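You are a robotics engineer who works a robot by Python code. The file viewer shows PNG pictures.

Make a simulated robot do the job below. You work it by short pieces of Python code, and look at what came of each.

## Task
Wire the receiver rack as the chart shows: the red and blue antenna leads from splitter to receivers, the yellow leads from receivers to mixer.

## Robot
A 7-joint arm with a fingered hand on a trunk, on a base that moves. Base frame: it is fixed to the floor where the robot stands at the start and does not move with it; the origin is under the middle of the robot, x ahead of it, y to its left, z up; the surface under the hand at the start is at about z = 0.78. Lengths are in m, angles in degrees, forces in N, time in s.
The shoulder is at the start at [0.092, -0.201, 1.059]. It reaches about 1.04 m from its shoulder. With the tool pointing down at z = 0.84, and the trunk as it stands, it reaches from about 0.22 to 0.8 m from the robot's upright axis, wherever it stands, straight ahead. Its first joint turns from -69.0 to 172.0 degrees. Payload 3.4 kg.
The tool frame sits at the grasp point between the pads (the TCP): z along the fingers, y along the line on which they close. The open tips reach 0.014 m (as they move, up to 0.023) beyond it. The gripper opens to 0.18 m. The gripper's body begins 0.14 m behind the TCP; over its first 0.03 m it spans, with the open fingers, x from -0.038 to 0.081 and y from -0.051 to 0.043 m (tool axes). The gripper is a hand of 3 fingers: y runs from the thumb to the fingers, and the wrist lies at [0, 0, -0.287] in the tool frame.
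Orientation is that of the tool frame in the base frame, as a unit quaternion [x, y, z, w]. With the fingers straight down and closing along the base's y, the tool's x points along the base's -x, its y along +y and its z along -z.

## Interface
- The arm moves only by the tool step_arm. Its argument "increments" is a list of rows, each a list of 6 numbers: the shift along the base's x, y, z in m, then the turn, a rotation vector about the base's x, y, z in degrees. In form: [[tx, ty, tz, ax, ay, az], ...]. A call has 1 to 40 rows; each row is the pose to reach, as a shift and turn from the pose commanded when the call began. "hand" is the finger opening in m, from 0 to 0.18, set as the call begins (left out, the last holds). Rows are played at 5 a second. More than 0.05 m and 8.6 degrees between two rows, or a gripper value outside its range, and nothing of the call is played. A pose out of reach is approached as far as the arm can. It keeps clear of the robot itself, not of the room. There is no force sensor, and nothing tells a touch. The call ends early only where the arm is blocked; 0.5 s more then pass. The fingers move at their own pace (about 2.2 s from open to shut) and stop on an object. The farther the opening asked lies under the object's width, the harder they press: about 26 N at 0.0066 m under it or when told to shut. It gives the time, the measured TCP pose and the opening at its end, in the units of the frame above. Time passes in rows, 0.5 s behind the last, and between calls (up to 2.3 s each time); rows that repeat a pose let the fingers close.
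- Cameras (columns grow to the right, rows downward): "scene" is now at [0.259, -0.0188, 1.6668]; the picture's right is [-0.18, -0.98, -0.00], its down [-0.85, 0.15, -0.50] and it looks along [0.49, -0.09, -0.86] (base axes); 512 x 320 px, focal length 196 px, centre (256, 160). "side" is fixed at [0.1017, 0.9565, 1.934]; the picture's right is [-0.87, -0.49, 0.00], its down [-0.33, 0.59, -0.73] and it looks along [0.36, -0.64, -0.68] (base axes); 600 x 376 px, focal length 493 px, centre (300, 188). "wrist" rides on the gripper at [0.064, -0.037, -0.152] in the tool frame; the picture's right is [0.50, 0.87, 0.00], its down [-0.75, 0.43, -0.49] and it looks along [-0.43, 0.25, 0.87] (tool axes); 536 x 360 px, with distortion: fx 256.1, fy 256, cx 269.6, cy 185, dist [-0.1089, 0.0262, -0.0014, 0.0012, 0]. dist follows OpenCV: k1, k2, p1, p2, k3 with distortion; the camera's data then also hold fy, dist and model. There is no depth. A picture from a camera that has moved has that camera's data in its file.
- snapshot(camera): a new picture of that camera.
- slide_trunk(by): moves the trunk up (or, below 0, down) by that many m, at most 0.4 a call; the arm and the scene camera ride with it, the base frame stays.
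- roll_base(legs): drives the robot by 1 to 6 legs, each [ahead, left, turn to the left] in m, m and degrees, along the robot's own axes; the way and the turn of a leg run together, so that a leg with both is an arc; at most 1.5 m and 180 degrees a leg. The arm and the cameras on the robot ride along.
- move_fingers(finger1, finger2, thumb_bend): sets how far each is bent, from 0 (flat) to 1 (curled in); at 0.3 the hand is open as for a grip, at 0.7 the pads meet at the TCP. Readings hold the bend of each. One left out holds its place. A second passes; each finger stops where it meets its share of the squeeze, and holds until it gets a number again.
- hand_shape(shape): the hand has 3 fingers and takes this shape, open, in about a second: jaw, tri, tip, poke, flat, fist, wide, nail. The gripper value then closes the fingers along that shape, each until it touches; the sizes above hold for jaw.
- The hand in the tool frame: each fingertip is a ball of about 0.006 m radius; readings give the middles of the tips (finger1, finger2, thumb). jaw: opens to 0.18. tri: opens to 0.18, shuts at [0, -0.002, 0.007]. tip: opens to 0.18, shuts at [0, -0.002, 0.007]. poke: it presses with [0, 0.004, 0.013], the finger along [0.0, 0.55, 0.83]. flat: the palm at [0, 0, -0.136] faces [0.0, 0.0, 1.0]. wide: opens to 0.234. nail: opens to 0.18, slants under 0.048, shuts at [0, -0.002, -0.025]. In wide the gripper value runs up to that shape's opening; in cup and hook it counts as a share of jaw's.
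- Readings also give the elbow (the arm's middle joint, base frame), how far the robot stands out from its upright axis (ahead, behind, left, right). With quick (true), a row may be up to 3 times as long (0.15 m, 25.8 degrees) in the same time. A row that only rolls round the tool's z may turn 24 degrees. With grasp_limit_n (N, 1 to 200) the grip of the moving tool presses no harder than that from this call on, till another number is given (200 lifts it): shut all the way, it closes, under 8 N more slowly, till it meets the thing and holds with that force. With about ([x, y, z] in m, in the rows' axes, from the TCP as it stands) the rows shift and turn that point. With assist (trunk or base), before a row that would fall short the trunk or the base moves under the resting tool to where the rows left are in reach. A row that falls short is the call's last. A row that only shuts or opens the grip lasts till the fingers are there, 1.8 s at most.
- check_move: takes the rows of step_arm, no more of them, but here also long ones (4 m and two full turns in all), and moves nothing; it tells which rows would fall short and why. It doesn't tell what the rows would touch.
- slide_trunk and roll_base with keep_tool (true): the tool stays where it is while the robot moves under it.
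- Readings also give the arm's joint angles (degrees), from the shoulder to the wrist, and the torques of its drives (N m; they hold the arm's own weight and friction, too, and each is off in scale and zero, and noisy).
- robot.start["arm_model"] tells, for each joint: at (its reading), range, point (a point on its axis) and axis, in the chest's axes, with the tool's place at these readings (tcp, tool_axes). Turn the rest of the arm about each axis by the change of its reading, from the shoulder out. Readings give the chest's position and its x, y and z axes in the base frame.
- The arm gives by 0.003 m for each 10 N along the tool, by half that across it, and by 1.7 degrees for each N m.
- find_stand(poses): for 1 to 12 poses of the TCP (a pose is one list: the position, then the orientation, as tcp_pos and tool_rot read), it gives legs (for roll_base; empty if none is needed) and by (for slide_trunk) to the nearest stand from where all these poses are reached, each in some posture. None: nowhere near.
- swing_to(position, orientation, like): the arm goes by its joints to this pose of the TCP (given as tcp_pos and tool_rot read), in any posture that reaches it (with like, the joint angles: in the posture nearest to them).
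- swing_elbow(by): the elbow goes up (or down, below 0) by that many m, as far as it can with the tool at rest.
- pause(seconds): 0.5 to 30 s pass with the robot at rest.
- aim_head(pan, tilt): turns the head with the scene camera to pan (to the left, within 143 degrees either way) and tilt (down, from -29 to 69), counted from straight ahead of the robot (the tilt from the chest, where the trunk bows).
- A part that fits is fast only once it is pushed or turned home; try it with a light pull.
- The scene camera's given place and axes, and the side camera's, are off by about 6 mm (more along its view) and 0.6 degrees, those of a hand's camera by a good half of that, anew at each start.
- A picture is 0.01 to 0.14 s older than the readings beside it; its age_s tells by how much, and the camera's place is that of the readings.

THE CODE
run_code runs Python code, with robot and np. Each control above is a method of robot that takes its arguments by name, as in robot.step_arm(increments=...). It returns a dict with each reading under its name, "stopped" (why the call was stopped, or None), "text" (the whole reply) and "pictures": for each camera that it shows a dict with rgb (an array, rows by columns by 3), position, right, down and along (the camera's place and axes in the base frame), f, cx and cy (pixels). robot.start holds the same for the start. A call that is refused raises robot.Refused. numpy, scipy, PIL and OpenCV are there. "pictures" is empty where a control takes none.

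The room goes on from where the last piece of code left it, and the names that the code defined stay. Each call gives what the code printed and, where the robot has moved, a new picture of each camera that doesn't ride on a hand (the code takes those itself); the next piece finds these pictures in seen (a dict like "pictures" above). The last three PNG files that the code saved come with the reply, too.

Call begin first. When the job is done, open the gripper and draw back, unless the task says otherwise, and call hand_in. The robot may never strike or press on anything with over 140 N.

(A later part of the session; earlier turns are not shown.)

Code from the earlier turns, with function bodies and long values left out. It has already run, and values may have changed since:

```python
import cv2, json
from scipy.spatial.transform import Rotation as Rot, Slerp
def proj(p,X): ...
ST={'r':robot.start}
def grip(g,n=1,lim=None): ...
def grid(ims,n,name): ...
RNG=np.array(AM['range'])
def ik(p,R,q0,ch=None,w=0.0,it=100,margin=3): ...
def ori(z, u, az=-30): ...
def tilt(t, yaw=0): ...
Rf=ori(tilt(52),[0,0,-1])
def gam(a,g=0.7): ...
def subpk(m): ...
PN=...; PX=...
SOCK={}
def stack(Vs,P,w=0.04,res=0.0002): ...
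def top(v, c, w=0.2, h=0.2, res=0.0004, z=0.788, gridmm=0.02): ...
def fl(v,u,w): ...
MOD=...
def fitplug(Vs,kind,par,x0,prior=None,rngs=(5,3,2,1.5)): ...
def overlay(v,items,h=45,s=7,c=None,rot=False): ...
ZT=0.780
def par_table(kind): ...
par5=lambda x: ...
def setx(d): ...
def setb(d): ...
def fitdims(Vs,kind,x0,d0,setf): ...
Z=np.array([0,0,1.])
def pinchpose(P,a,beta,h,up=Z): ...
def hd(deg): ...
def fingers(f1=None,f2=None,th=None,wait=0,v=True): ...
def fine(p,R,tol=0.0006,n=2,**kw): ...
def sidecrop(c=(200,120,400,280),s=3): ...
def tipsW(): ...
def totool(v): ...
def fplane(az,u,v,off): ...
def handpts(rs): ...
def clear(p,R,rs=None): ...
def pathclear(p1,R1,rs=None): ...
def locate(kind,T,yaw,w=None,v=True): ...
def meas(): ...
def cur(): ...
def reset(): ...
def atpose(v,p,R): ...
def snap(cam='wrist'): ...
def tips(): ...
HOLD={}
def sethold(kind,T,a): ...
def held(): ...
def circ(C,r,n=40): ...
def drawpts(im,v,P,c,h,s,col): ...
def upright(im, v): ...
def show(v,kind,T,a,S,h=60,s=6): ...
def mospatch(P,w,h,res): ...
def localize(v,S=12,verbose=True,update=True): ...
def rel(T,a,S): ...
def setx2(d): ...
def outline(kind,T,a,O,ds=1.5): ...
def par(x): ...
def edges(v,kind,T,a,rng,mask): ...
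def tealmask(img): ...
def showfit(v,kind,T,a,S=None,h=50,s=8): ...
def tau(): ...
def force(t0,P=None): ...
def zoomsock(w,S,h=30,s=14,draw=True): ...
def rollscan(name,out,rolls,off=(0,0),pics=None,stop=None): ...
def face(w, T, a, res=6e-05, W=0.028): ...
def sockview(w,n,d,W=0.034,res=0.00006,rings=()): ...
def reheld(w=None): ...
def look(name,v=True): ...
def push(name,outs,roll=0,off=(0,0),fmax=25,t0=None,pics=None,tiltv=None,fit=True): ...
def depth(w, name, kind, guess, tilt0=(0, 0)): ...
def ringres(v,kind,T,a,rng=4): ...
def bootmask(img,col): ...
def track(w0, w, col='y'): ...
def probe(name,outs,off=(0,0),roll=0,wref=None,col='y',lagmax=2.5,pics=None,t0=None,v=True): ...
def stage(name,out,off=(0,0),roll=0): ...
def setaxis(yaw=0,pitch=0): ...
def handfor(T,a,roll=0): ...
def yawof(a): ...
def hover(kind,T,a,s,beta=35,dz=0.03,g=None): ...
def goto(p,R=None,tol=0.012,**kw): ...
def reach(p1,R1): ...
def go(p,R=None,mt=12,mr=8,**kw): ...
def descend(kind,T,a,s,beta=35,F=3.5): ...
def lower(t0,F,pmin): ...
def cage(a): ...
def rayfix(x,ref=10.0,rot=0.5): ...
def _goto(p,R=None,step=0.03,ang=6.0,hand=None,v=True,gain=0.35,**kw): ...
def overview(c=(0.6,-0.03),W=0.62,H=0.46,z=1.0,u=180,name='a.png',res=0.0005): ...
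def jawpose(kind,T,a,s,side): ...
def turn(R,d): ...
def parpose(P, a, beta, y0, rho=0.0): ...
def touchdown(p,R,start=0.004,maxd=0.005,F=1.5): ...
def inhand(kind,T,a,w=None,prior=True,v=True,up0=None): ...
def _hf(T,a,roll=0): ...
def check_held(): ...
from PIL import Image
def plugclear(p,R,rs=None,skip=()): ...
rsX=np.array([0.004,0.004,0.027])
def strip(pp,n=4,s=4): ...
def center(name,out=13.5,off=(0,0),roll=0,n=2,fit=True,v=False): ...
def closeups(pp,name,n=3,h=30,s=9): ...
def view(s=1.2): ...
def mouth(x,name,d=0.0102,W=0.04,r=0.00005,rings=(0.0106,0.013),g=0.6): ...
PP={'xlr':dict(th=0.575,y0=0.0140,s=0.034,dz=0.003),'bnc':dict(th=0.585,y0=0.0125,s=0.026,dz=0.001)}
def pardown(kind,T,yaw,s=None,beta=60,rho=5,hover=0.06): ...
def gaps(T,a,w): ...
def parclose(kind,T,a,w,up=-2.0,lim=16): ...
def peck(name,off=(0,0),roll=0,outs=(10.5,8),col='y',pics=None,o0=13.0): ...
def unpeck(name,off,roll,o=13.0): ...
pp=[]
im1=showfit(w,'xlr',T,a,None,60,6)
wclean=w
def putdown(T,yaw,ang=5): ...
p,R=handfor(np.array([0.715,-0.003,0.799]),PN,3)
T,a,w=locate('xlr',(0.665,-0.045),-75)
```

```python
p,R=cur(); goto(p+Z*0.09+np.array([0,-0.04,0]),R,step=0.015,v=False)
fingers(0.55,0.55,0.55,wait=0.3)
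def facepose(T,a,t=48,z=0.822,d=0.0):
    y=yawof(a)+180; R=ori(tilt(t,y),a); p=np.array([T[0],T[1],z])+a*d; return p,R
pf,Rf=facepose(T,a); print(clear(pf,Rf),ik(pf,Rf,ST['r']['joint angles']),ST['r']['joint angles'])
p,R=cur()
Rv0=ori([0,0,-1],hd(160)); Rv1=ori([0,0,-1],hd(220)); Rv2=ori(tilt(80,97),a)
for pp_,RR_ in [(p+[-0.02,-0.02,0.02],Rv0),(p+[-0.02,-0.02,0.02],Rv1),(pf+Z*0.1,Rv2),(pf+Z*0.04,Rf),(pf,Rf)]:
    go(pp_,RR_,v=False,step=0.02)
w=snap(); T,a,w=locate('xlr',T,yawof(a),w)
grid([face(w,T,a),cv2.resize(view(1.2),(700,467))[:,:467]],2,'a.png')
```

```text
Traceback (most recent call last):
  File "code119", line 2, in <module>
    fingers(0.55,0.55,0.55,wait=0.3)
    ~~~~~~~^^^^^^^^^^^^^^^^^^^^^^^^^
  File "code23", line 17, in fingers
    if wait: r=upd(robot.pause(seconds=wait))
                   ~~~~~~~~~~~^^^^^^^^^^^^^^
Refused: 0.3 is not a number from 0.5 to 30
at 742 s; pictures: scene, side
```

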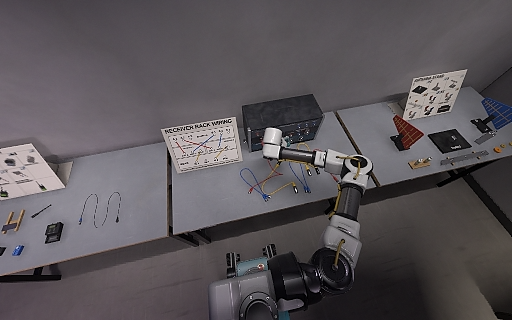

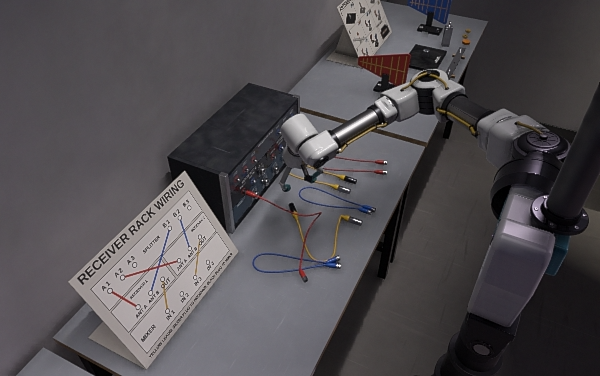

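```python
def facepose(T,a,t=48,z=0.822,d=0.0):
    y=yawof(a)+180; R=ori(tilt(t,y),a); p=np.array([T[0],T[1],z])+a*d; return p,R
pf,Rf=facepose(T,a); print(clear(pf,Rf),ik(pf,Rf,ST['r']['joint angles']),ST['r']['joint angles'],tilt(48,97))
p,R=cur()
Rv0=ori([0,0,-1],hd(160)); Rv1=ori([0,0,-1],hd(220)); Rv2=ori(tilt(80,97),a)
for pp_,RR_ in [(p+[-0.03,-0.02,0.03],Rv0),(p+[-0.03,-0.02,0.03],Rv1),(pf+Z*0.1,Rv2),(pf+Z*0.04,Rf),(pf,Rf)]:
    go(pp_,RR_,v=False,step=0.02)
w=snap(); T,a,w=locate('xlr',T,yawof(a),w)
Image.fromarray(face(w,T,a)).save('a.png'); Image.fromarray(view(1.5)).save('b.png')
```

```text
{'table': (np.float64(15.0), 23), 'rack': (np.float64(58.0), 36), 'chart': np.float64(232.9)} (array([  71.7159,   37.643 ,  -87.0534,   39.3715,  129.6273,  -80.5511, -165.3483]), np.float64(2.6038152972443632e-05)) [81.9, 43.7, -98.0, 103.0, 57.6, -91.0, 43.7] [-0.0815  0.6641 -0.7431]
xlr tip [ 0.6659 -0.0659  0.7895] yaw -81.3 e 0.37
at 753 s; pictures: scene, side, a.png, b.png
```

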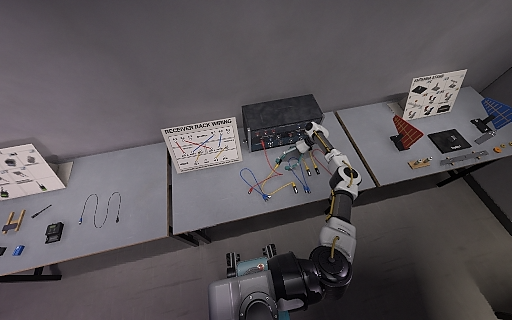

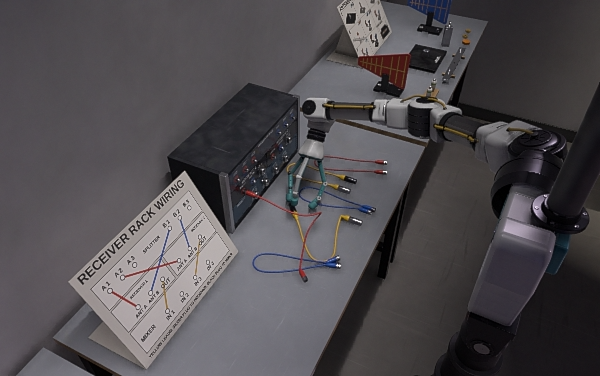

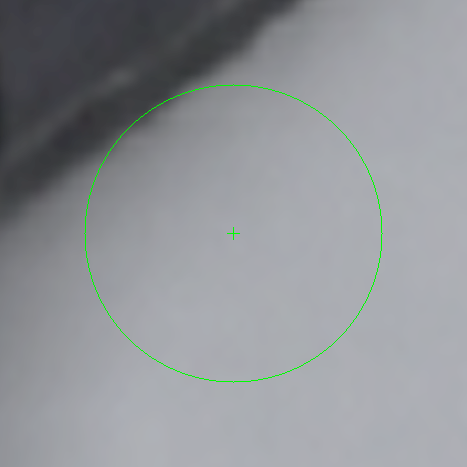

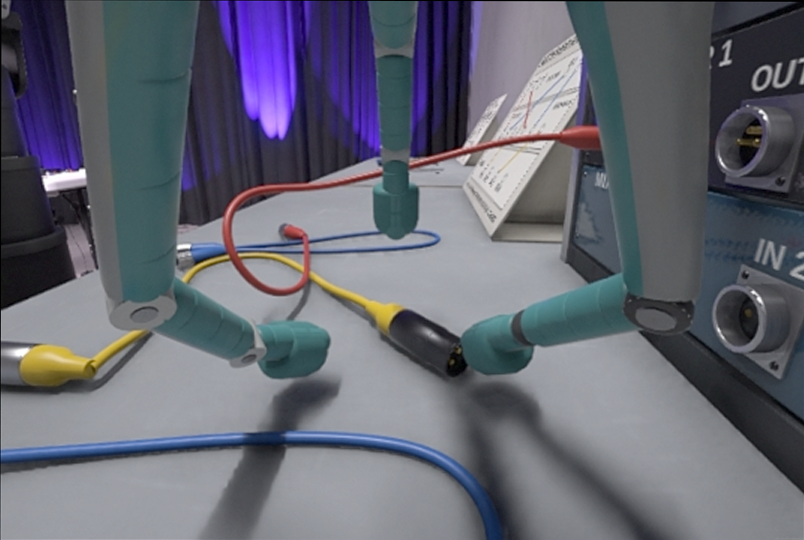

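```python
p,R=cur(); goto(p+Z*0.012,R,v=False)
fingers(0.47,0.47,0.47,wait=0.5)
w=snap(); Image.fromarray(top(w,(0.66,-0.02),0.2,0.2,0.0003)).save('a.png'); Image.fromarray(view(1.5)).save('b.png')
```

```text
bend [0.47, 0.47, 0.47] tips mm [[49.6, 28.8, 7.5], [-50.3, 28.8, 7.0], [0.6, -58.2, 6.3]] gap 0.085
at 755 s; pictures: scene, side, a.png, b.png
```

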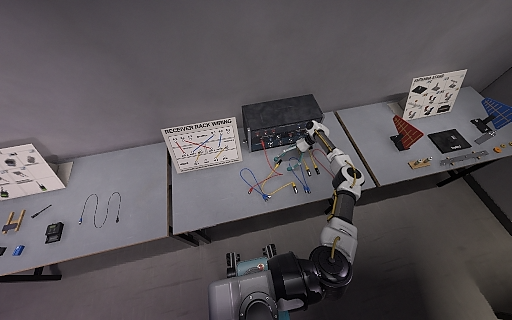

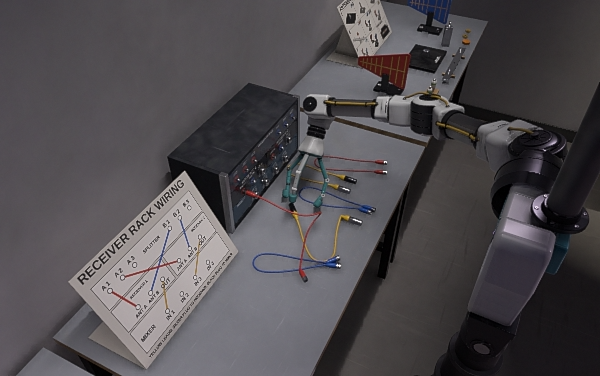

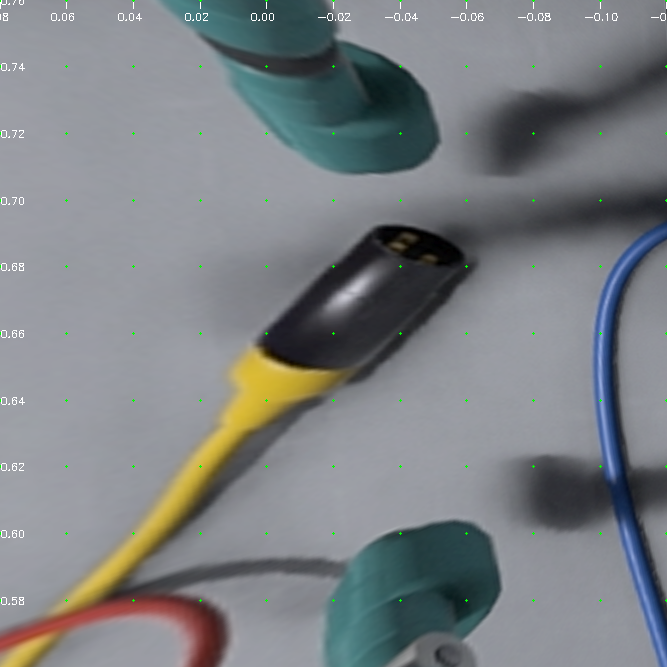

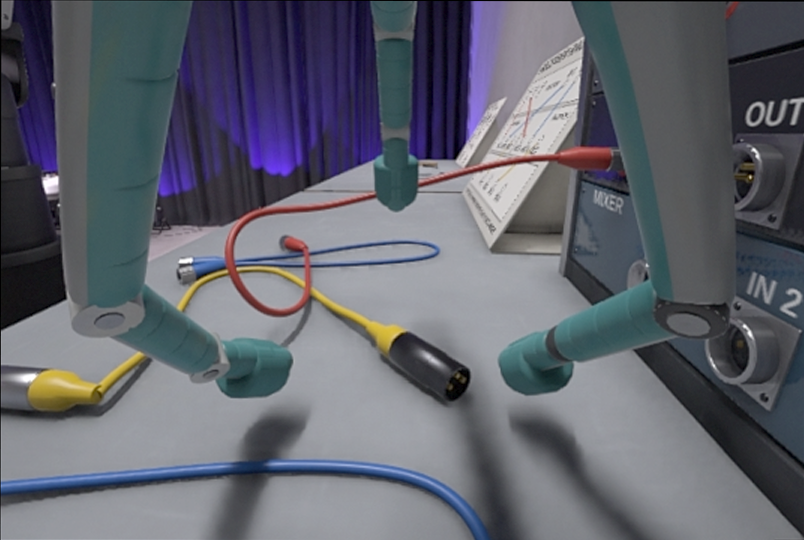

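```python
T,a,w=locate('xlr',(0.686,-0.043),-42,w)
f1=face(w,T,a); f2=face(w,T-a*0.003,a)
grid([f1,f2,cv2.resize(gam(upright(overlay(w,[],30,8,c=proj(w,T)),w),0.6),f1.shape[:2])],3,'a.png')
```

```text
xlr tip [ 0.6857 -0.0486  0.7895] yaw -45.6 e 0.22
at 755 s; pictures: a.png
```

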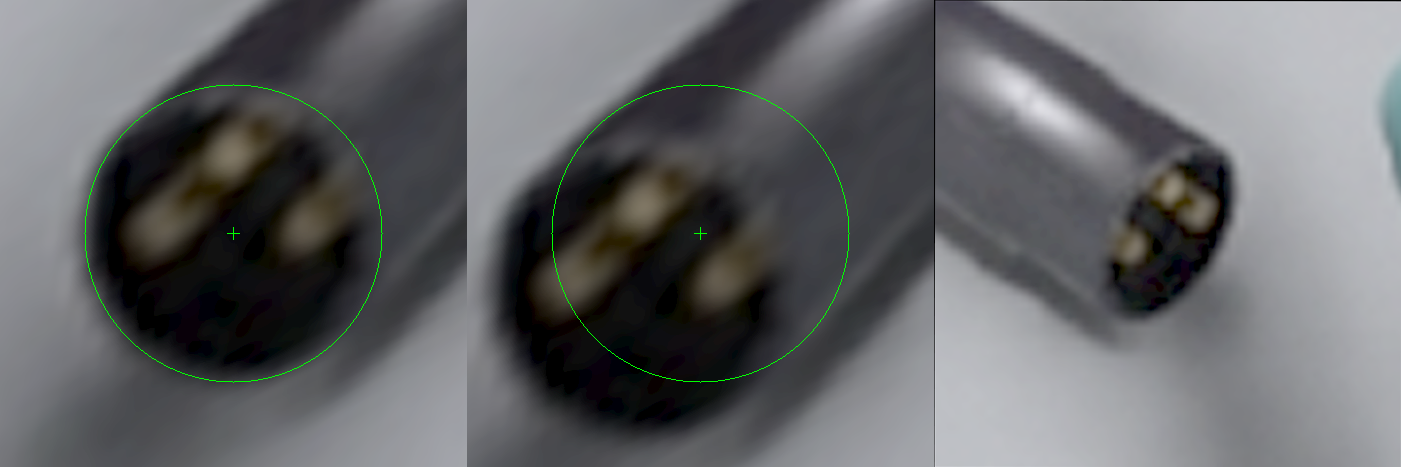

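```python
TB,aB=T.copy(),a.copy()
p,R=cur()
go(p+Z*0.05,R,v=False,step=0.02); go(np.array([0.62,-0.05,0.95]),Rv2,v=False,step=0.02); go(np.array([0.56,-0.04,0.96]),ori([0,0,-1],hd(225)),v=False)
w=overview((0.57,-0.02),0.62,0.46,0.99)
```

```text
at 765 s; pictures: scene, side, a.png
```

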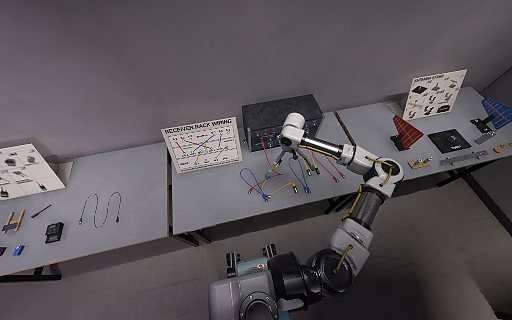

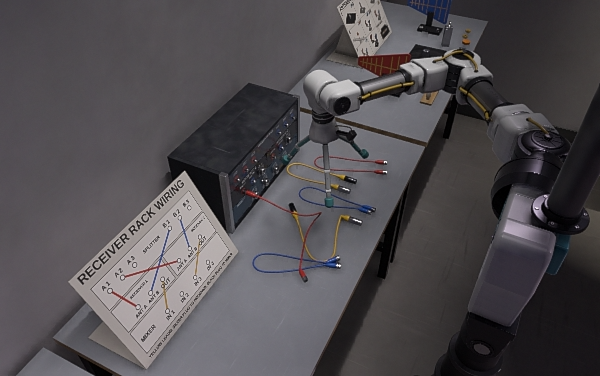

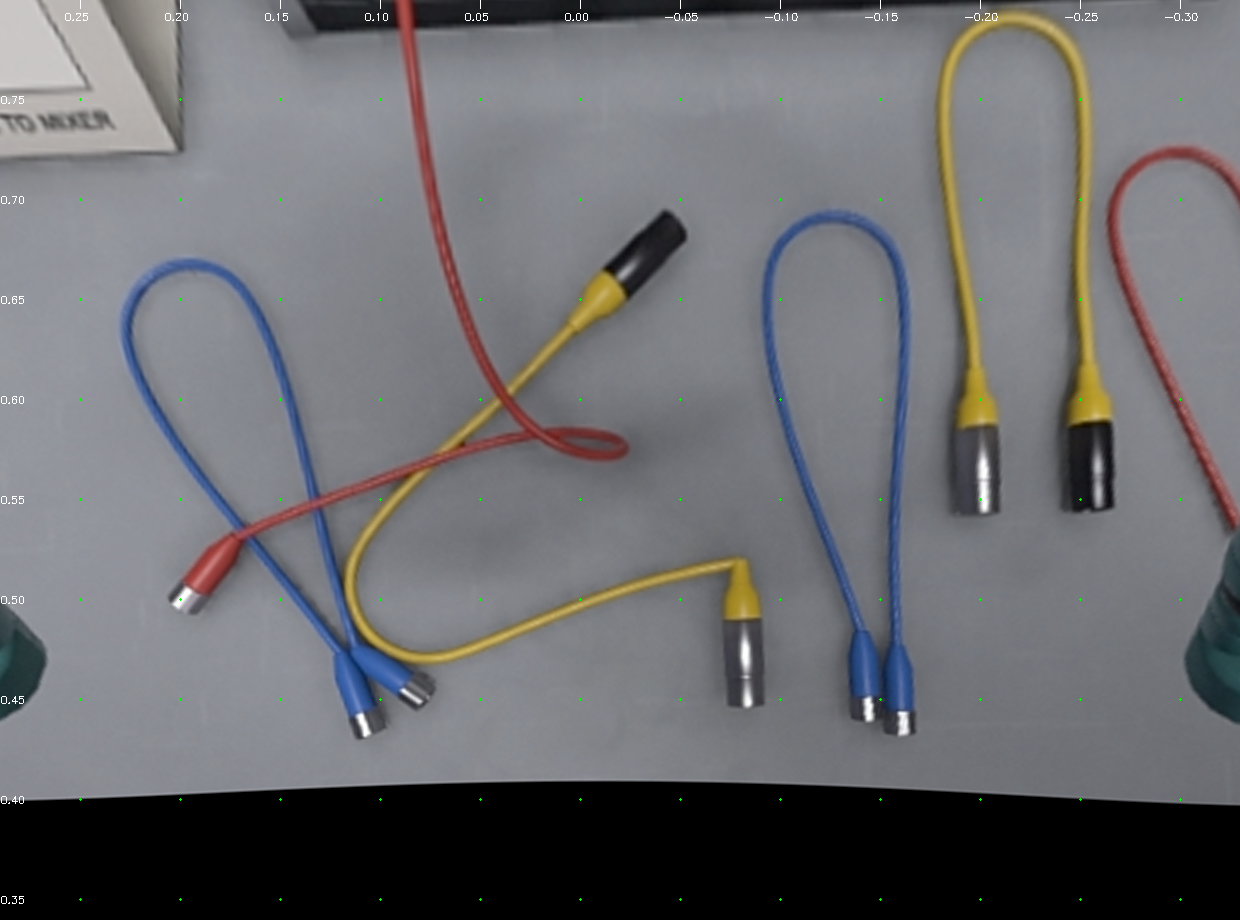

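```python
T,a,w=locate('xlr',(0.447,-0.083),183,w)
fingers(0.47,0.47,0.47,wait=0.5)
pf,Rf=facepose(T,a,t=55,z=0.83,d=-0.01); print(clear(pf,Rf),ik(pf,Rf,ST['r']['joint angles']))
go(pf+Z*0.06,Rf,v=False,step=0.02); go(pf,Rf,v=False,step=0.015)
w=snap(); T,a,w=locate('xlr',T,yawof(a),w)
f1=face(w,T,a); grid([f1,cv2.resize(gam(upright(overlay(w,[],30,8,c=proj(w,T)),w),0.6),f1.shape[:2])],2,'a.png')
```

```text
xlr tip [ 0.4484 -0.0829  0.7895] yaw 183.0 e 0.32
bend [0.45, 0.45, 0.45] tips mm [[52.7, 31.2, 8.1], [-54.0, 31.5, 7.8], [-0.2, -60.0, 8.1]] gap 0.0902 
{'table': (np.float64(20.7), 0), 'rack': (np.float64(274.6), 12), 'chart': np.float64(361.6)} (array([  55.3542,   84.4308, -109.3126,  133.0631,    0.3938,  -46.6527,   29.1066]), np.float64(2.120713598924272e-05))
xlr tip [ 0.4478 -0.0831  0.7895] yaw -177.1 e 0.18
at 770 s; pictures: scene, side, a.png
```

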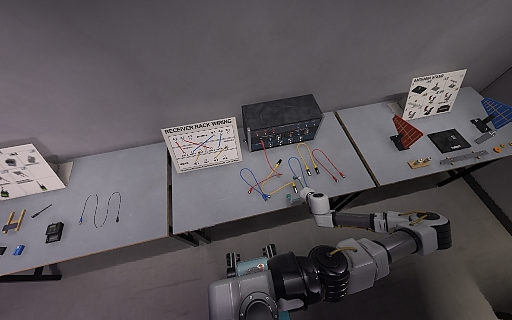

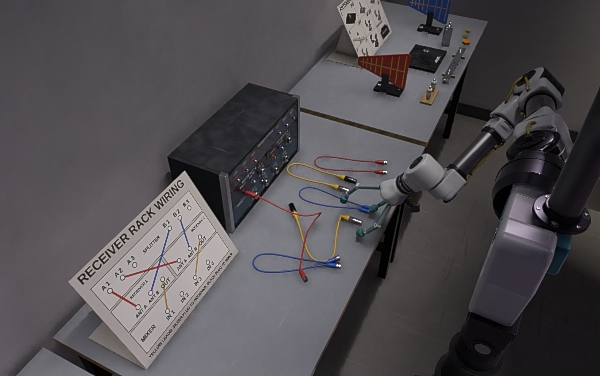

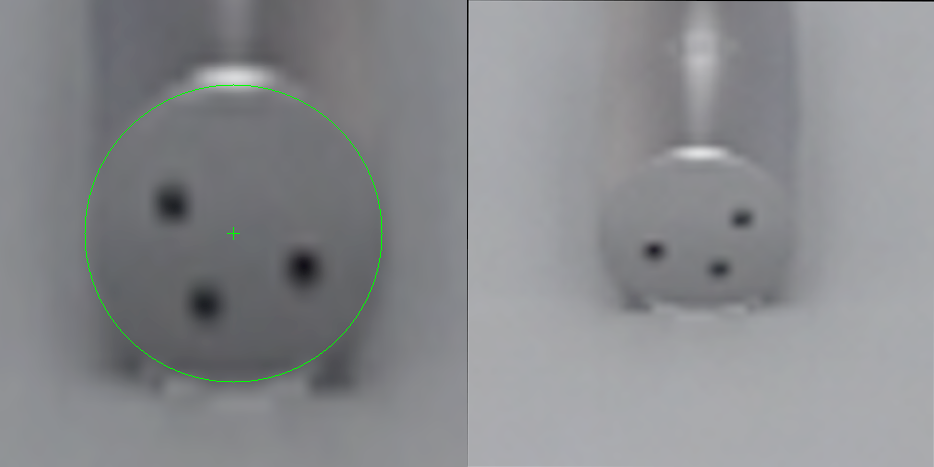

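```python
TS,aS=T.copy(),a.copy()
go(pf+Z*0.10+[0.06,0,0],ori(tilt(85,0),hd(180)),v=False)
q0=np.array(ST['r']['joint angles']); print(RNG.tolist(),q0)
def ikpath(poses,q=None):
    q=np.array(ST['r']['joint angles']) if q is None else q; p0,R0=cur(); out=[]
    for p1,R1 in poses:
        we=0
        for t in np.linspace(0,1,7)[1:]:
            q,e=ik(p0+(np.array(p1)-p0)*t,Rot.from_rotvec((R1*R0.inv()).as_rotvec()*t)*R0,q,it=40,margin=2); we=max(we,e)
        out.append((q.round(0).tolist(),round(we,4))); p0,R0=np.array(p1),R1
    return out
for beta in (60,68,75):
    ps=[parpose(TS-aS*0.034+Z*0.08,hd(y),beta,0.016,5) for y in (-45,-90,-135,-177)]+[parpose(TS-aS*0.034,aS,beta,0.016,5)]
    print(beta,ikpath(ps)[-3:],clear(*parpose(SOCK['R1O']-PN*0.029,PN,beta,0.0126,5),rsX))
```

```text
[[-66.0, 170.0], [-23.0, 147.0], [-147.0, 147.0], [2.0, 144.0], [-164.0, 164.0], [-115.0, 115.0], [-172.0, 172.0]] [ 84.8  69.8 -95.5 123.7  77.6 -79.4  -4.7]
60 [([69.0, 47.0, -85.0, 104.0, 75.0, -113.0, 104.0], np.float64(0.0)), ([67.0, 49.0, -77.0, 91.0, 90.0, -111.0, 132.0], np.float64(0.0001)), ([62.0, 45.0, -80.0, 84.0, 85.0, -104.0, 128.0], np.float64(0.0))] {'table': (np.float64(98.6), 1), 'rack': (np.float64(9.5), 13), 'chart': np.float64(227.6)}
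68 [([72.0, 53.0, -89.0, 110.0, 75.0, -104.0, 105.0], np.float64(0.0)), ([70.0, 55.0, -83.0, 101.0, 88.0, -102.0, 135.0], np.float64(0.0)), ([65.0, 51.0, -86.0, 95.0, 83.0, -95.0, 132.0], np.float64(0.0))] {'table': (np.float64(100.1), 1), 'rack': (np.float64(6.4), 14), 'chart': np.float64(226.4)}
75 [([74.0, 58.0, -91.0, 116.0, 74.0, -96.0, 104.0], np.float64(0.0)), ([73.0, 59.0, -87.0, 109.0, 85.0, -95.0, 137.0], np.float64(0.0)), ([67.0, 56.0, -90.0, 103.0, 79.0, -88.0, 136.0], np.float64(0.0))] {'table': (np.float64(101.4), 1), 'rack': (np.float64(-1.9), 17), 'chart': np.float64(223.9)}
at 772 s; pictures: scene, side
```

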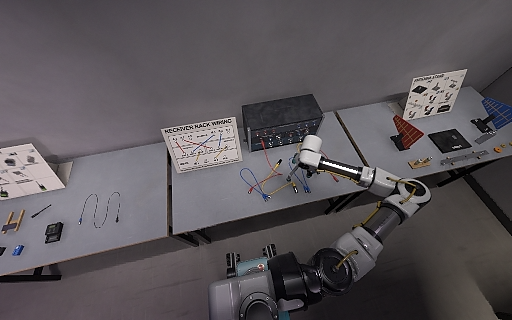

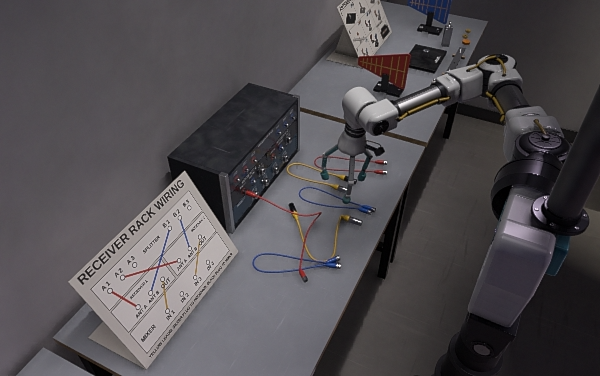

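```python
fingers(0.705,0.705,0.575,wait=1.0)
for y,b in ((-60,80),(-120,70),(-177,63)):
    go(*parpose(TS-aS*0.034+Z*0.10,hd(y),b,0.016,5),v=False)
PP['xlr']['dz']=0.002
T,a,w=pardown('xlr',TS,yawof(aS),beta=63)
T,a,w=parclose('xlr',T,a,w,up=-1.0,lim=16)
Image.fromarray(showfit(w,'xlr',T,a,None,60,6)).save('b.png')
```

```text
bend [0.7, 0.7, 0.57] tips mm [[5.7, 3.3, 6.5], [-6.3, 4.0, 7.0], [0.4, -36.7, 7.1]] gap 0.0249 
bend [0.7, 0.7, 0.57] tips mm [[5.7, 3.3, 6.5], [-6.3, 4.0, 7.0], [0.4, -36.7, 7.1]] gap 0.0249 
xlr tip [ 0.4483 -0.0841  0.7895] yaw -177.3 e 0.27
xlr tip [ 0.4485 -0.0832  0.7895] yaw -177.4 e 0.24
touch at dz 0.0 F -1.3 [False False  True] [[5.7, 3.3, 6.5], [-6.3, 4.0, 7.0], [-0.1, -34.4, 7.6]]
xlr tip [ 0.4493 -0.0847  0.7895] yaw -177.1 e 0.34
tips rel. plug (s,right,up): [[38.5, -18.1, 1.0], [27.6, -18.3, 6.1], [32.6, 21.3, -0.5]]
tips rel. plug (s,right,up): [[38.5, -18.1, 1.0], [27.6, -18.3, 6.1], [32.6, 21.3, -0.5]]
shift right 2.0 up -0.5
xlr tip [ 0.4488 -0.084   0.7895] yaw -177.2 e 0.35
tips rel. plug (s,right,up): [[39.1, -17.1, 0.8], [28.2, -17.4, 5.8], [34.1, 22.3, -0.2]]
[[3.9, 1.2, 6.9], [-4.4, 2.1, 6.7], [0.7, -24.0, 6.3]]
xlr tip [ 0.4493 -0.0873  0.7895] yaw -176.8 e 0.35
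moved right -3.1
tips rel. plug (s,right,up): [[36.9, -11.9, 1.1], [29.6, -12.4, 5.1], [34.6, 13.4, 0.8]]
plug tip [ 0.45   -0.0868  0.8054] yaw -177.1 pitch 0.5 | grip s 33.0 lat -0.3 up -1.3 e 0.19
hold table [-29.1 -10.4  23.7] [-0.892  0.011  0.453]
hold fit   [-28.8 -10.7  22.4] [-0.896  0.006  0.443] [[3.9, 1.2, 6.9], [-4.4, 2.1, 6.7], [0.7, -24.0, 6.3]]
at 793 s; pictures: scene, side, b.png
```

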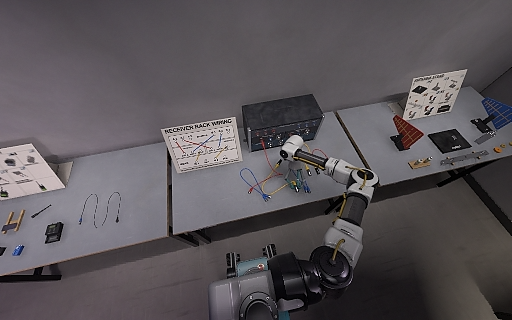

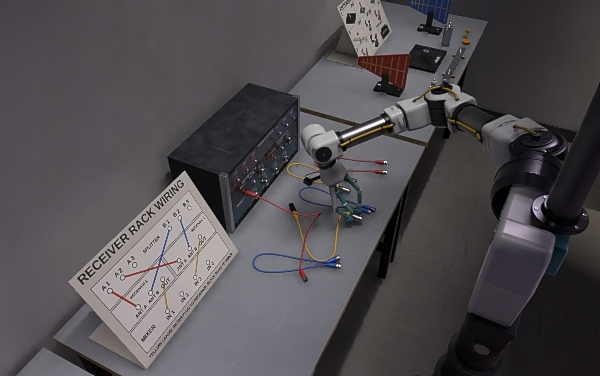

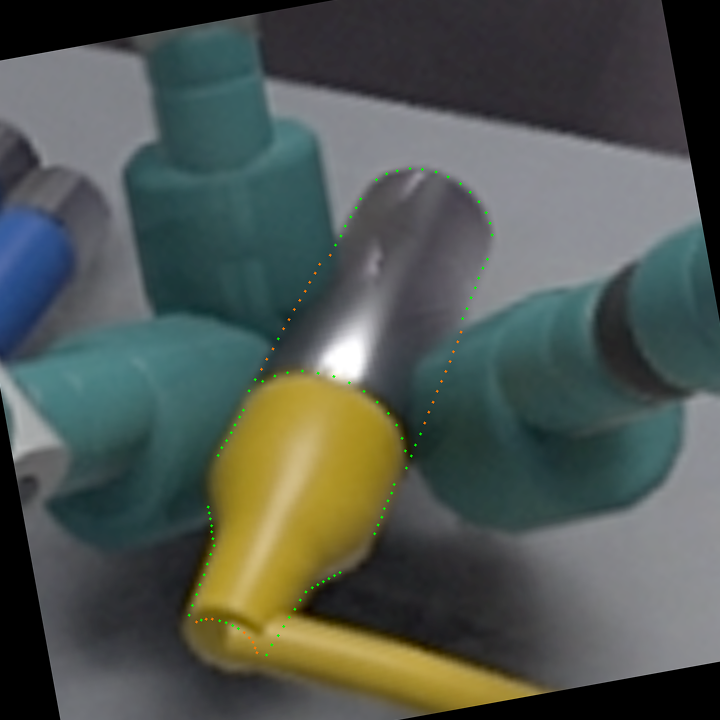

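```python
def carry(pts,step=0.02,ang=7):
    for tail,y in pts:
        a=hd(y); L=0.072 if HOLD['kind']=='xlr' else 0.044
        go(*handfor(np.array(tail)+a*L,a),step=step,ang=ang,v=False)
carry([((0.52,-0.085,0.84),-150),((0.53,-0.085,0.85),-90),((0.56,-0.08,0.86),-40),((0.60,-0.07,0.87),2.6)])
T,a,w=inhand('xlr',*held()); sethold('xlr',T,a); print((HOLD['T']*1000).round(1),HOLD['a'].round(3),tips()); wclean=w; im1=showfit(w,'xlr',T,a,None,60,6)
w=stage('R1O',40); print(track(wclean,w))
T,a=held(); grid([im1,showfit(w,'xlr',T,a,SOCK['R1O'],60,6)],2,'a.png')
```

```text
plug tip [ 0.6727 -0.0671  0.8707] yaw 1.7 pitch 1.4 | grip s 33.4 lat -0.4 up -1.3 e 0.25
[-29.6 -11.   21.8] [-0.907 -0.007  0.421] [[3.9, 1.2, 6.9], [-4.4, 2.1, 6.7], [0.7, -24.0, 6.3]]
[ 0.085 -0.254]
at 804 s; pictures: scene, side, a.png
```

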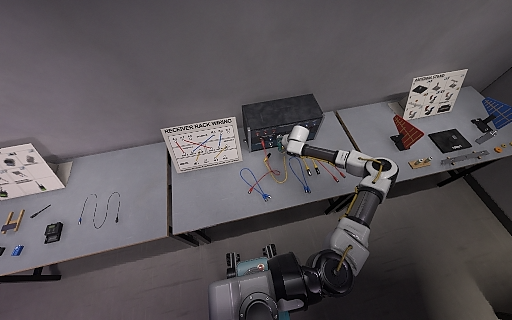

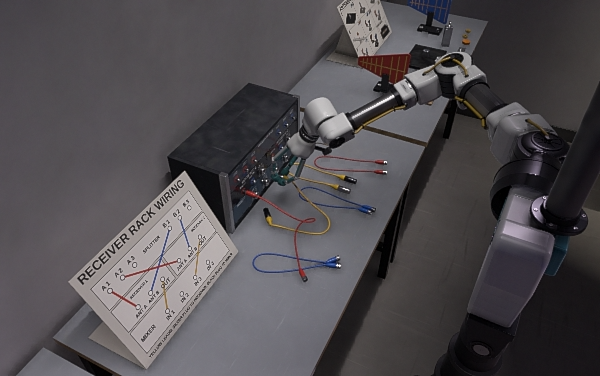

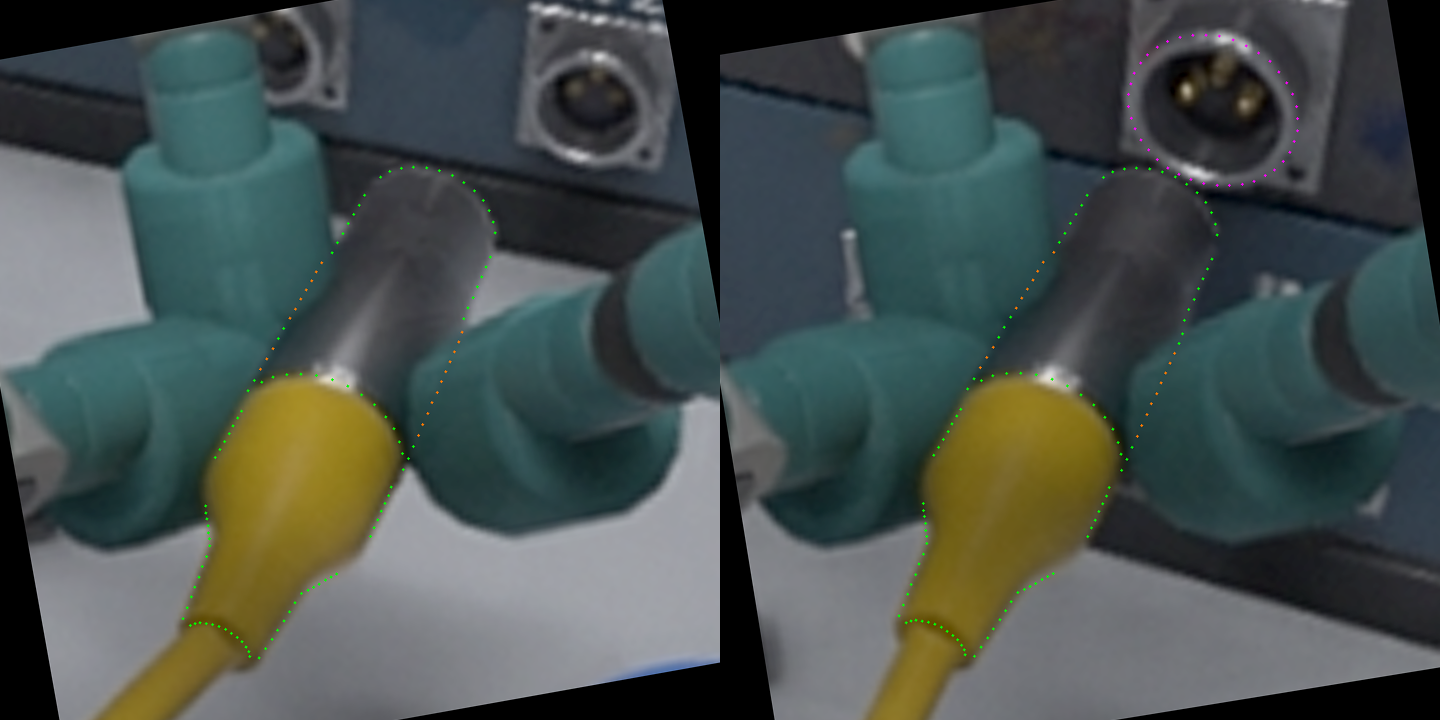

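```python
pp=[]
for roll in [0,-12,-25]:
    rr=peck('R1O',(0,0),roll,outs=(10.5,7.5),pics=pp)
    if rr is None or rr[0]<9.3: break
    unpeck('R1O',(0,0),roll)
grid([mouth(x,'R1O',r=0.00008) for x in pp],3,'a.png')
```

```text
roll 0 off (0, 0) drift [ 0.2 -0.2]  | F -1.1 out 11.0 (-1.1,-0.2) slip [ 0.2 -0.2] | F 3.5 out 10.7 (-0.1,-0.4) slip [ 0.8 -0.4]
roll -12 off (0, 0) drift [ 0.5 -0.5]  | F -0.0 out 11.6 (0.5,-0.1) slip [ 0.5 -0.5] | F 4.0 out 11.0 (0.1,-0.5) slip [ 1.1 -0.2]
roll -25 off (0, 0) drift [ 0.7 -0.6]  | F 0.2 out 11.3 (-0.9,-0.1) slip [ 1.  -0.6] | F 4.3 out 11.4 (-0.1,-0.6) slip [ 1.7 -1. ]
at 817 s; pictures: scene, side, a.png
```

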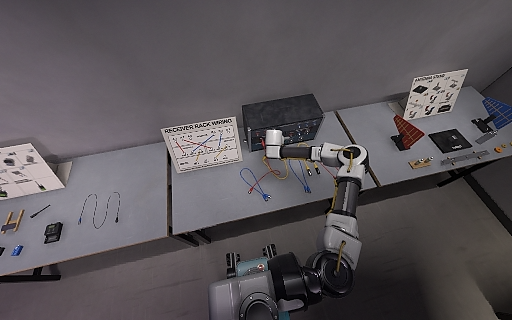

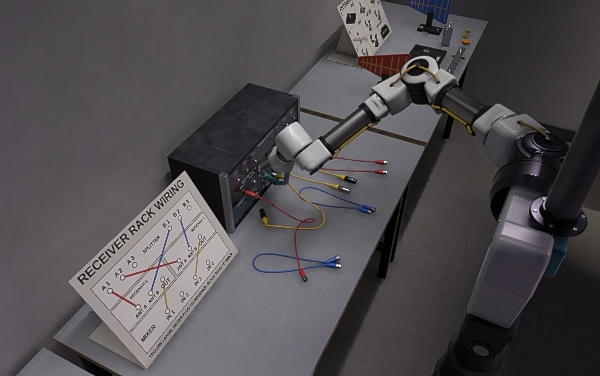

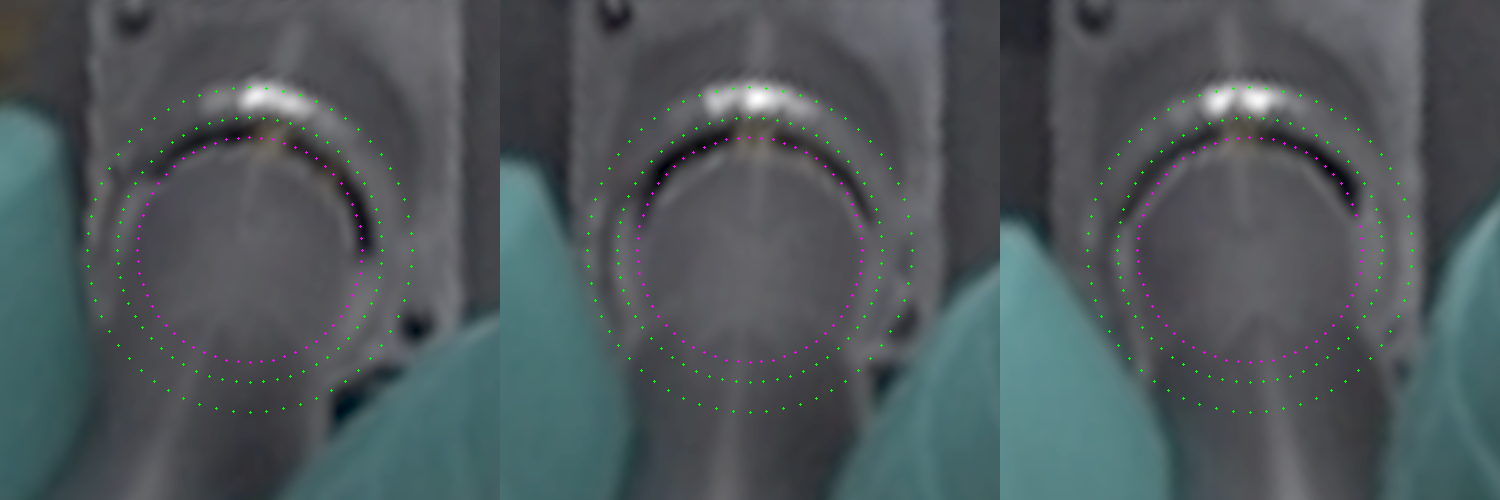

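```python
def twist(name,rolls,o=8.3,off=(0,0),col='y',pics=None,thr=0.9,maxslip=3.0):
    S0=SOCK[name]; S=S0+PX*off[0]/1000+Z*off[1]/1000
    wref=center(name,13,off,rolls[0],fit=False); outs=[]
    for i,roll in enumerate(rolls):
        p,R=handfor(S-PN*o/1000,PN,roll); r=goto(p,R,step=0.004,ang=5,v=False,gain=0.0)
        w=localize(snap(),update=False,verbose=False,S=20)
        d=w['tcp']+w['R'].apply(HOLD['T'])-S0; sl=track(wclean,w,col); out=-d@PN*1000+sl[0]; outs.append(out)
        print('roll %d out %.1f hand (%.1f,%.1f,%.1f) slip %s'%(roll,out,-d@PN*1000,d@PX*1000,d[2]*1000,sl.round(1)))
        if pics is not None: pics.append(w)
        if i>0 and out<outs[0]-thr: return 'in',roll
        if not np.abs(sl).max()<maxslip: return 'slip',roll
    return 'no',roll
pp=[]
rr=twist('R1O',list(range(-25,61,8)),o=8.0,pics=pp); print(rr,tips())
if rr[0]!='in': unpeck('R1O',(0,0),rr[1],o=14)
grid([mouth(x,'R1O',r=0.00011) for x in pp],4,'a.png')
```

```text
roll -25 out 11.3 hand (9.9,0.2,0.1) slip [ 1.4 -0.8]
roll -17 out 11.5 hand (9.7,-0.1,-0.4) slip [ 1.9 -0.7]
roll -9 out 11.6 hand (9.7,-0.0,-0.6) slip [ 1.9 -1.1]
roll -1 out 11.4 hand (9.6,-0.1,-0.6) slip [ 1.8 -1. ]
roll 7 out 11.1 hand (9.6,-0.1,-0.6) slip [ 1.5 -0.9]
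roll 15 out 11.3 hand (9.4,0.1,-1.1) slip [ 1.9 -0.8]
roll 23 out 11.3 hand (9.5,-0.3,-0.1) slip [ 1.8 -0.5]
roll 31 out 11.4 hand (9.2,-0.4,-0.8) slip [ 2.1 -1.1]
roll 39 out 11.9 hand (9.3,-0.3,-0.8) slip [ 2.6 -0.9]
roll 47 out 11.8 hand (9.0,-0.3,-0.6) slip [ 2.8 -1.2]
roll 55 out 11.6 hand (8.9,-0.3,-0.2) slip [ 2.7 -1.6]
('no', 55) [[5.0, 0.5, 7.6], [-2.7, 1.9, 6.9], [0.3, -22.5, 4.7]]
at 830 s; pictures: scene, side, a.png
```

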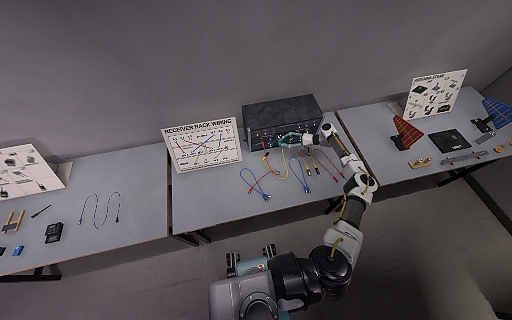

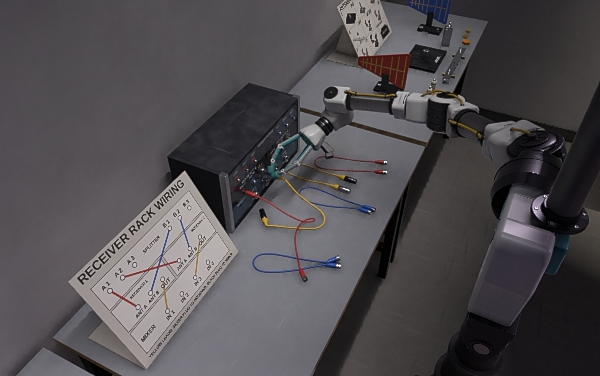

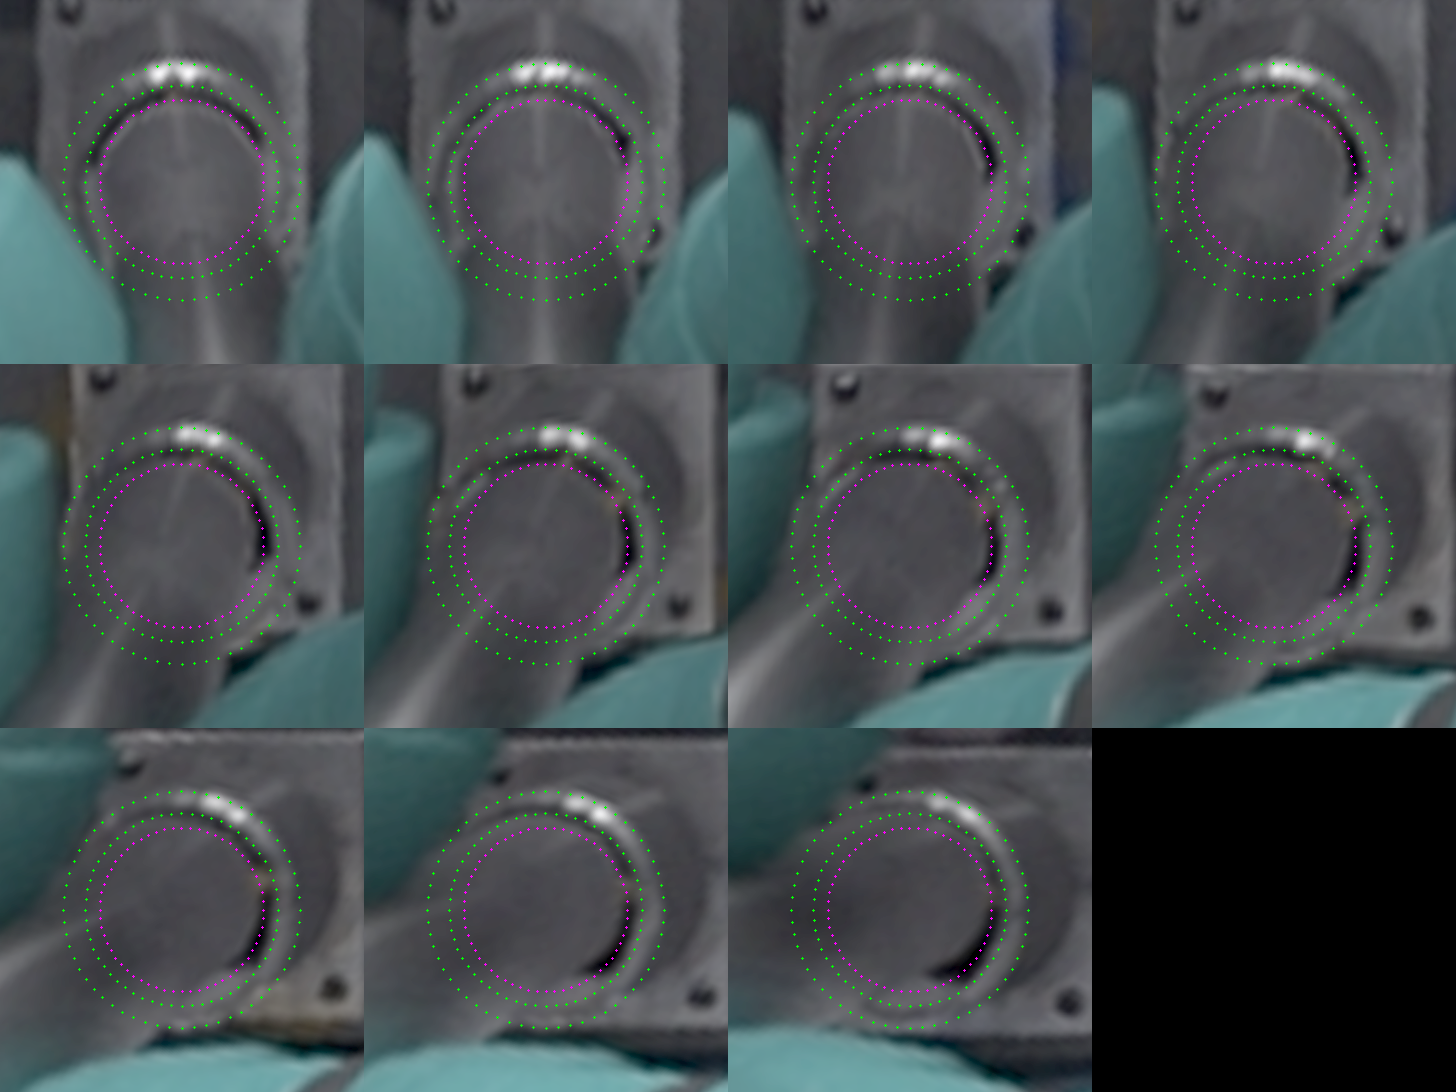

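```python
w=stage('R1O',40,roll=30); w=stage('R1O',60,roll=0)
T,a,w=inhand('xlr',*held()); sethold('xlr',T,a)
go(*handfor(np.array([0.67,-0.05,0.83]),hd(0)),step=0.015,v=False)
putdown((0.63,-0.045),0)
p,R=cur(); goto(p+Z*0.06,R,step=0.015,v=False)
w=overview((0.60,0.0),0.5,0.4,0.98)
```

```text
plug tip [ 0.7382 -0.0492  0.8881] yaw 5.2 pitch 2.3 | grip s 34.2 lat -1.0 up -3.7 e 0.29
bend [0.69, 0.68, 0.55] tips mm [[9.4, 4.3, 5.4], [-9.6, 5.0, 6.8], [0.1, -34.9, 5.9]] gap 0.0252 
Traceback (most recent call last):
  File "code130", line 4, in <module>
    putdown((0.63,-0.045),0)
    ~~~~~~~^^^^^^^^^^^^^^^^^
  File "code118", line 6, in putdown
    p,R=cur(); goto(p+Z*0.03,R,step=0.008,v=False)
               ~~~~^^^^^^^^^^^^^^^^^^^^^^^^^^^^^^^
  File "code65", line 8, in goto
    reset(); raise Exception('fell short: '+str((pm-np.array(p))*1000)+str(r['joint angles'])+str(r['stopped'])+r['text'][:300])
             ^^^^^^^^^^^^^^^^^^^^^^^^^^^^^^^^^^^^^^^^^^^^^^^^^^^^^^^^^^^^^^^^^^^^^^^^^^^^^^^^^^^^^^^^^^^^^^^^^^^^^^^^^^^^^^^^^^^
Exception: fell short: [ -2.   -1.1 -13.5][74.0, 63.3, -106.3, 116.8, 45.9, -53.7, -16.0]Noneclock: 842.8
tcp_pos: [0.5939, -0.0369, 0.8252]
tool_rot: [0.03, 0.98, 0.037, 0.192]
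finger_gap: 0.0303
shape: fingers
bend: [0.68, 0.68, 0.55]
fingertips: [[0.0101, 0.0051, 0.0065], [-0.0098, 0.0051, 0.0076], [0.0002, -0.0379, 0.007]]
joint angles: [74.0, 63.3, -106.3, 116.8, 45.9, -53.7, -16.0]
jo
at 843 s; pictures: scene, side
```

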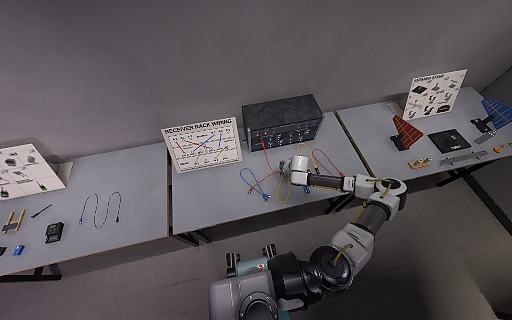

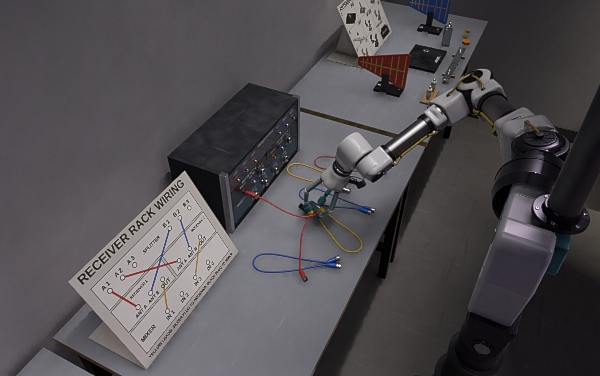

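```python
Image.fromarray(view(1.8)).save('a.png'); Image.fromarray(sidecrop((230,150,390,290),5)).save('b.png')
```

```text
at 843 s; pictures: a.png, b.png
```

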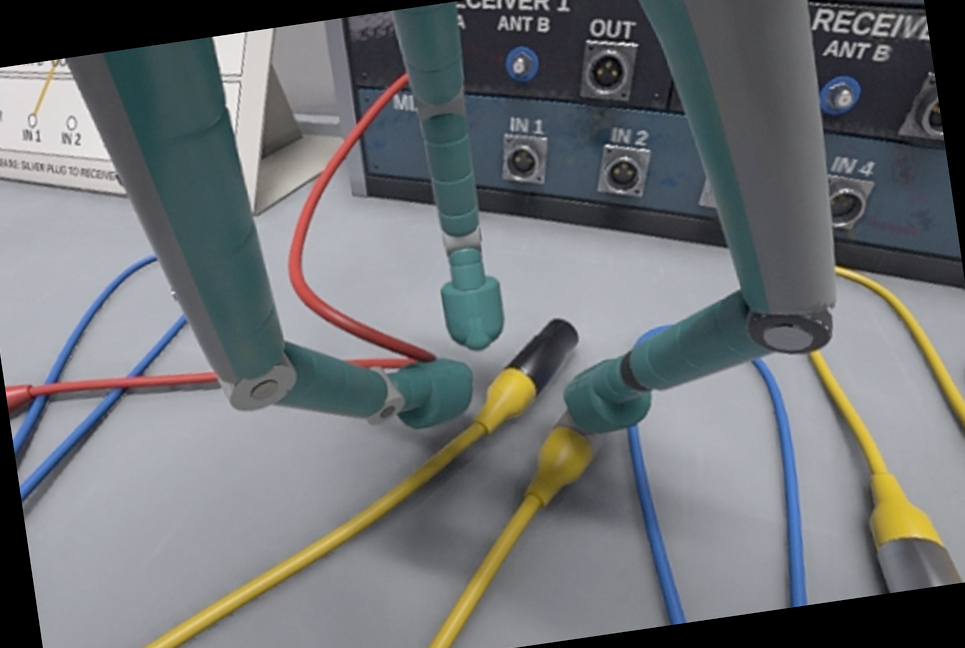

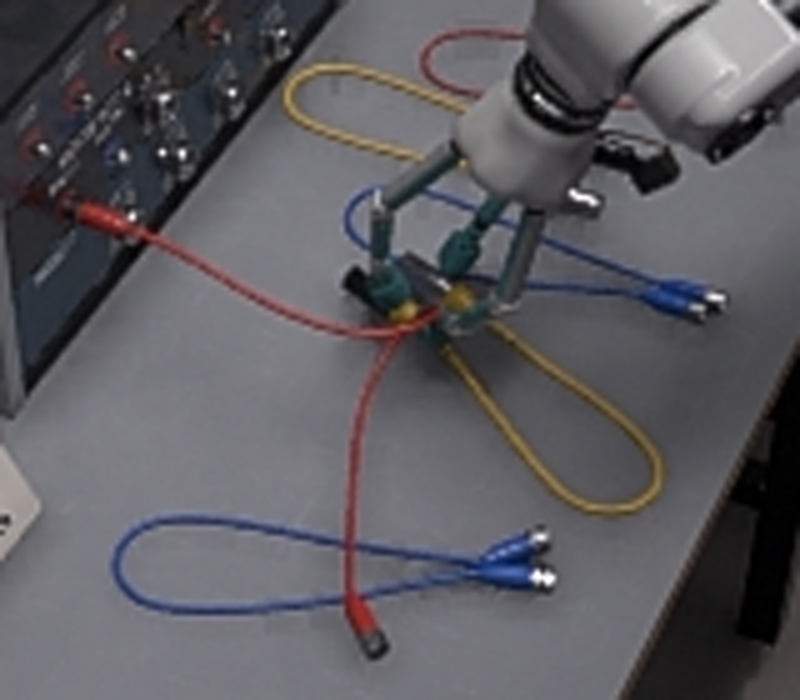

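```python
p,R=cur(); goto(p+np.array([0,-0.02,0.012]),R,step=0.006,v=False); a1=sidecrop((230,150,390,290),4)
p,R=cur(); goto(p+np.array([-0.01,-0.04,0.03]),R,step=0.008,v=False); a2=sidecrop((230,150,390,290),4)
grid([a1,a2],2,'b.png'); Image.fromarray(view(1.5)).save('a.png')
```

```text
at 846 s; pictures: scene, side, b.png, a.png
```

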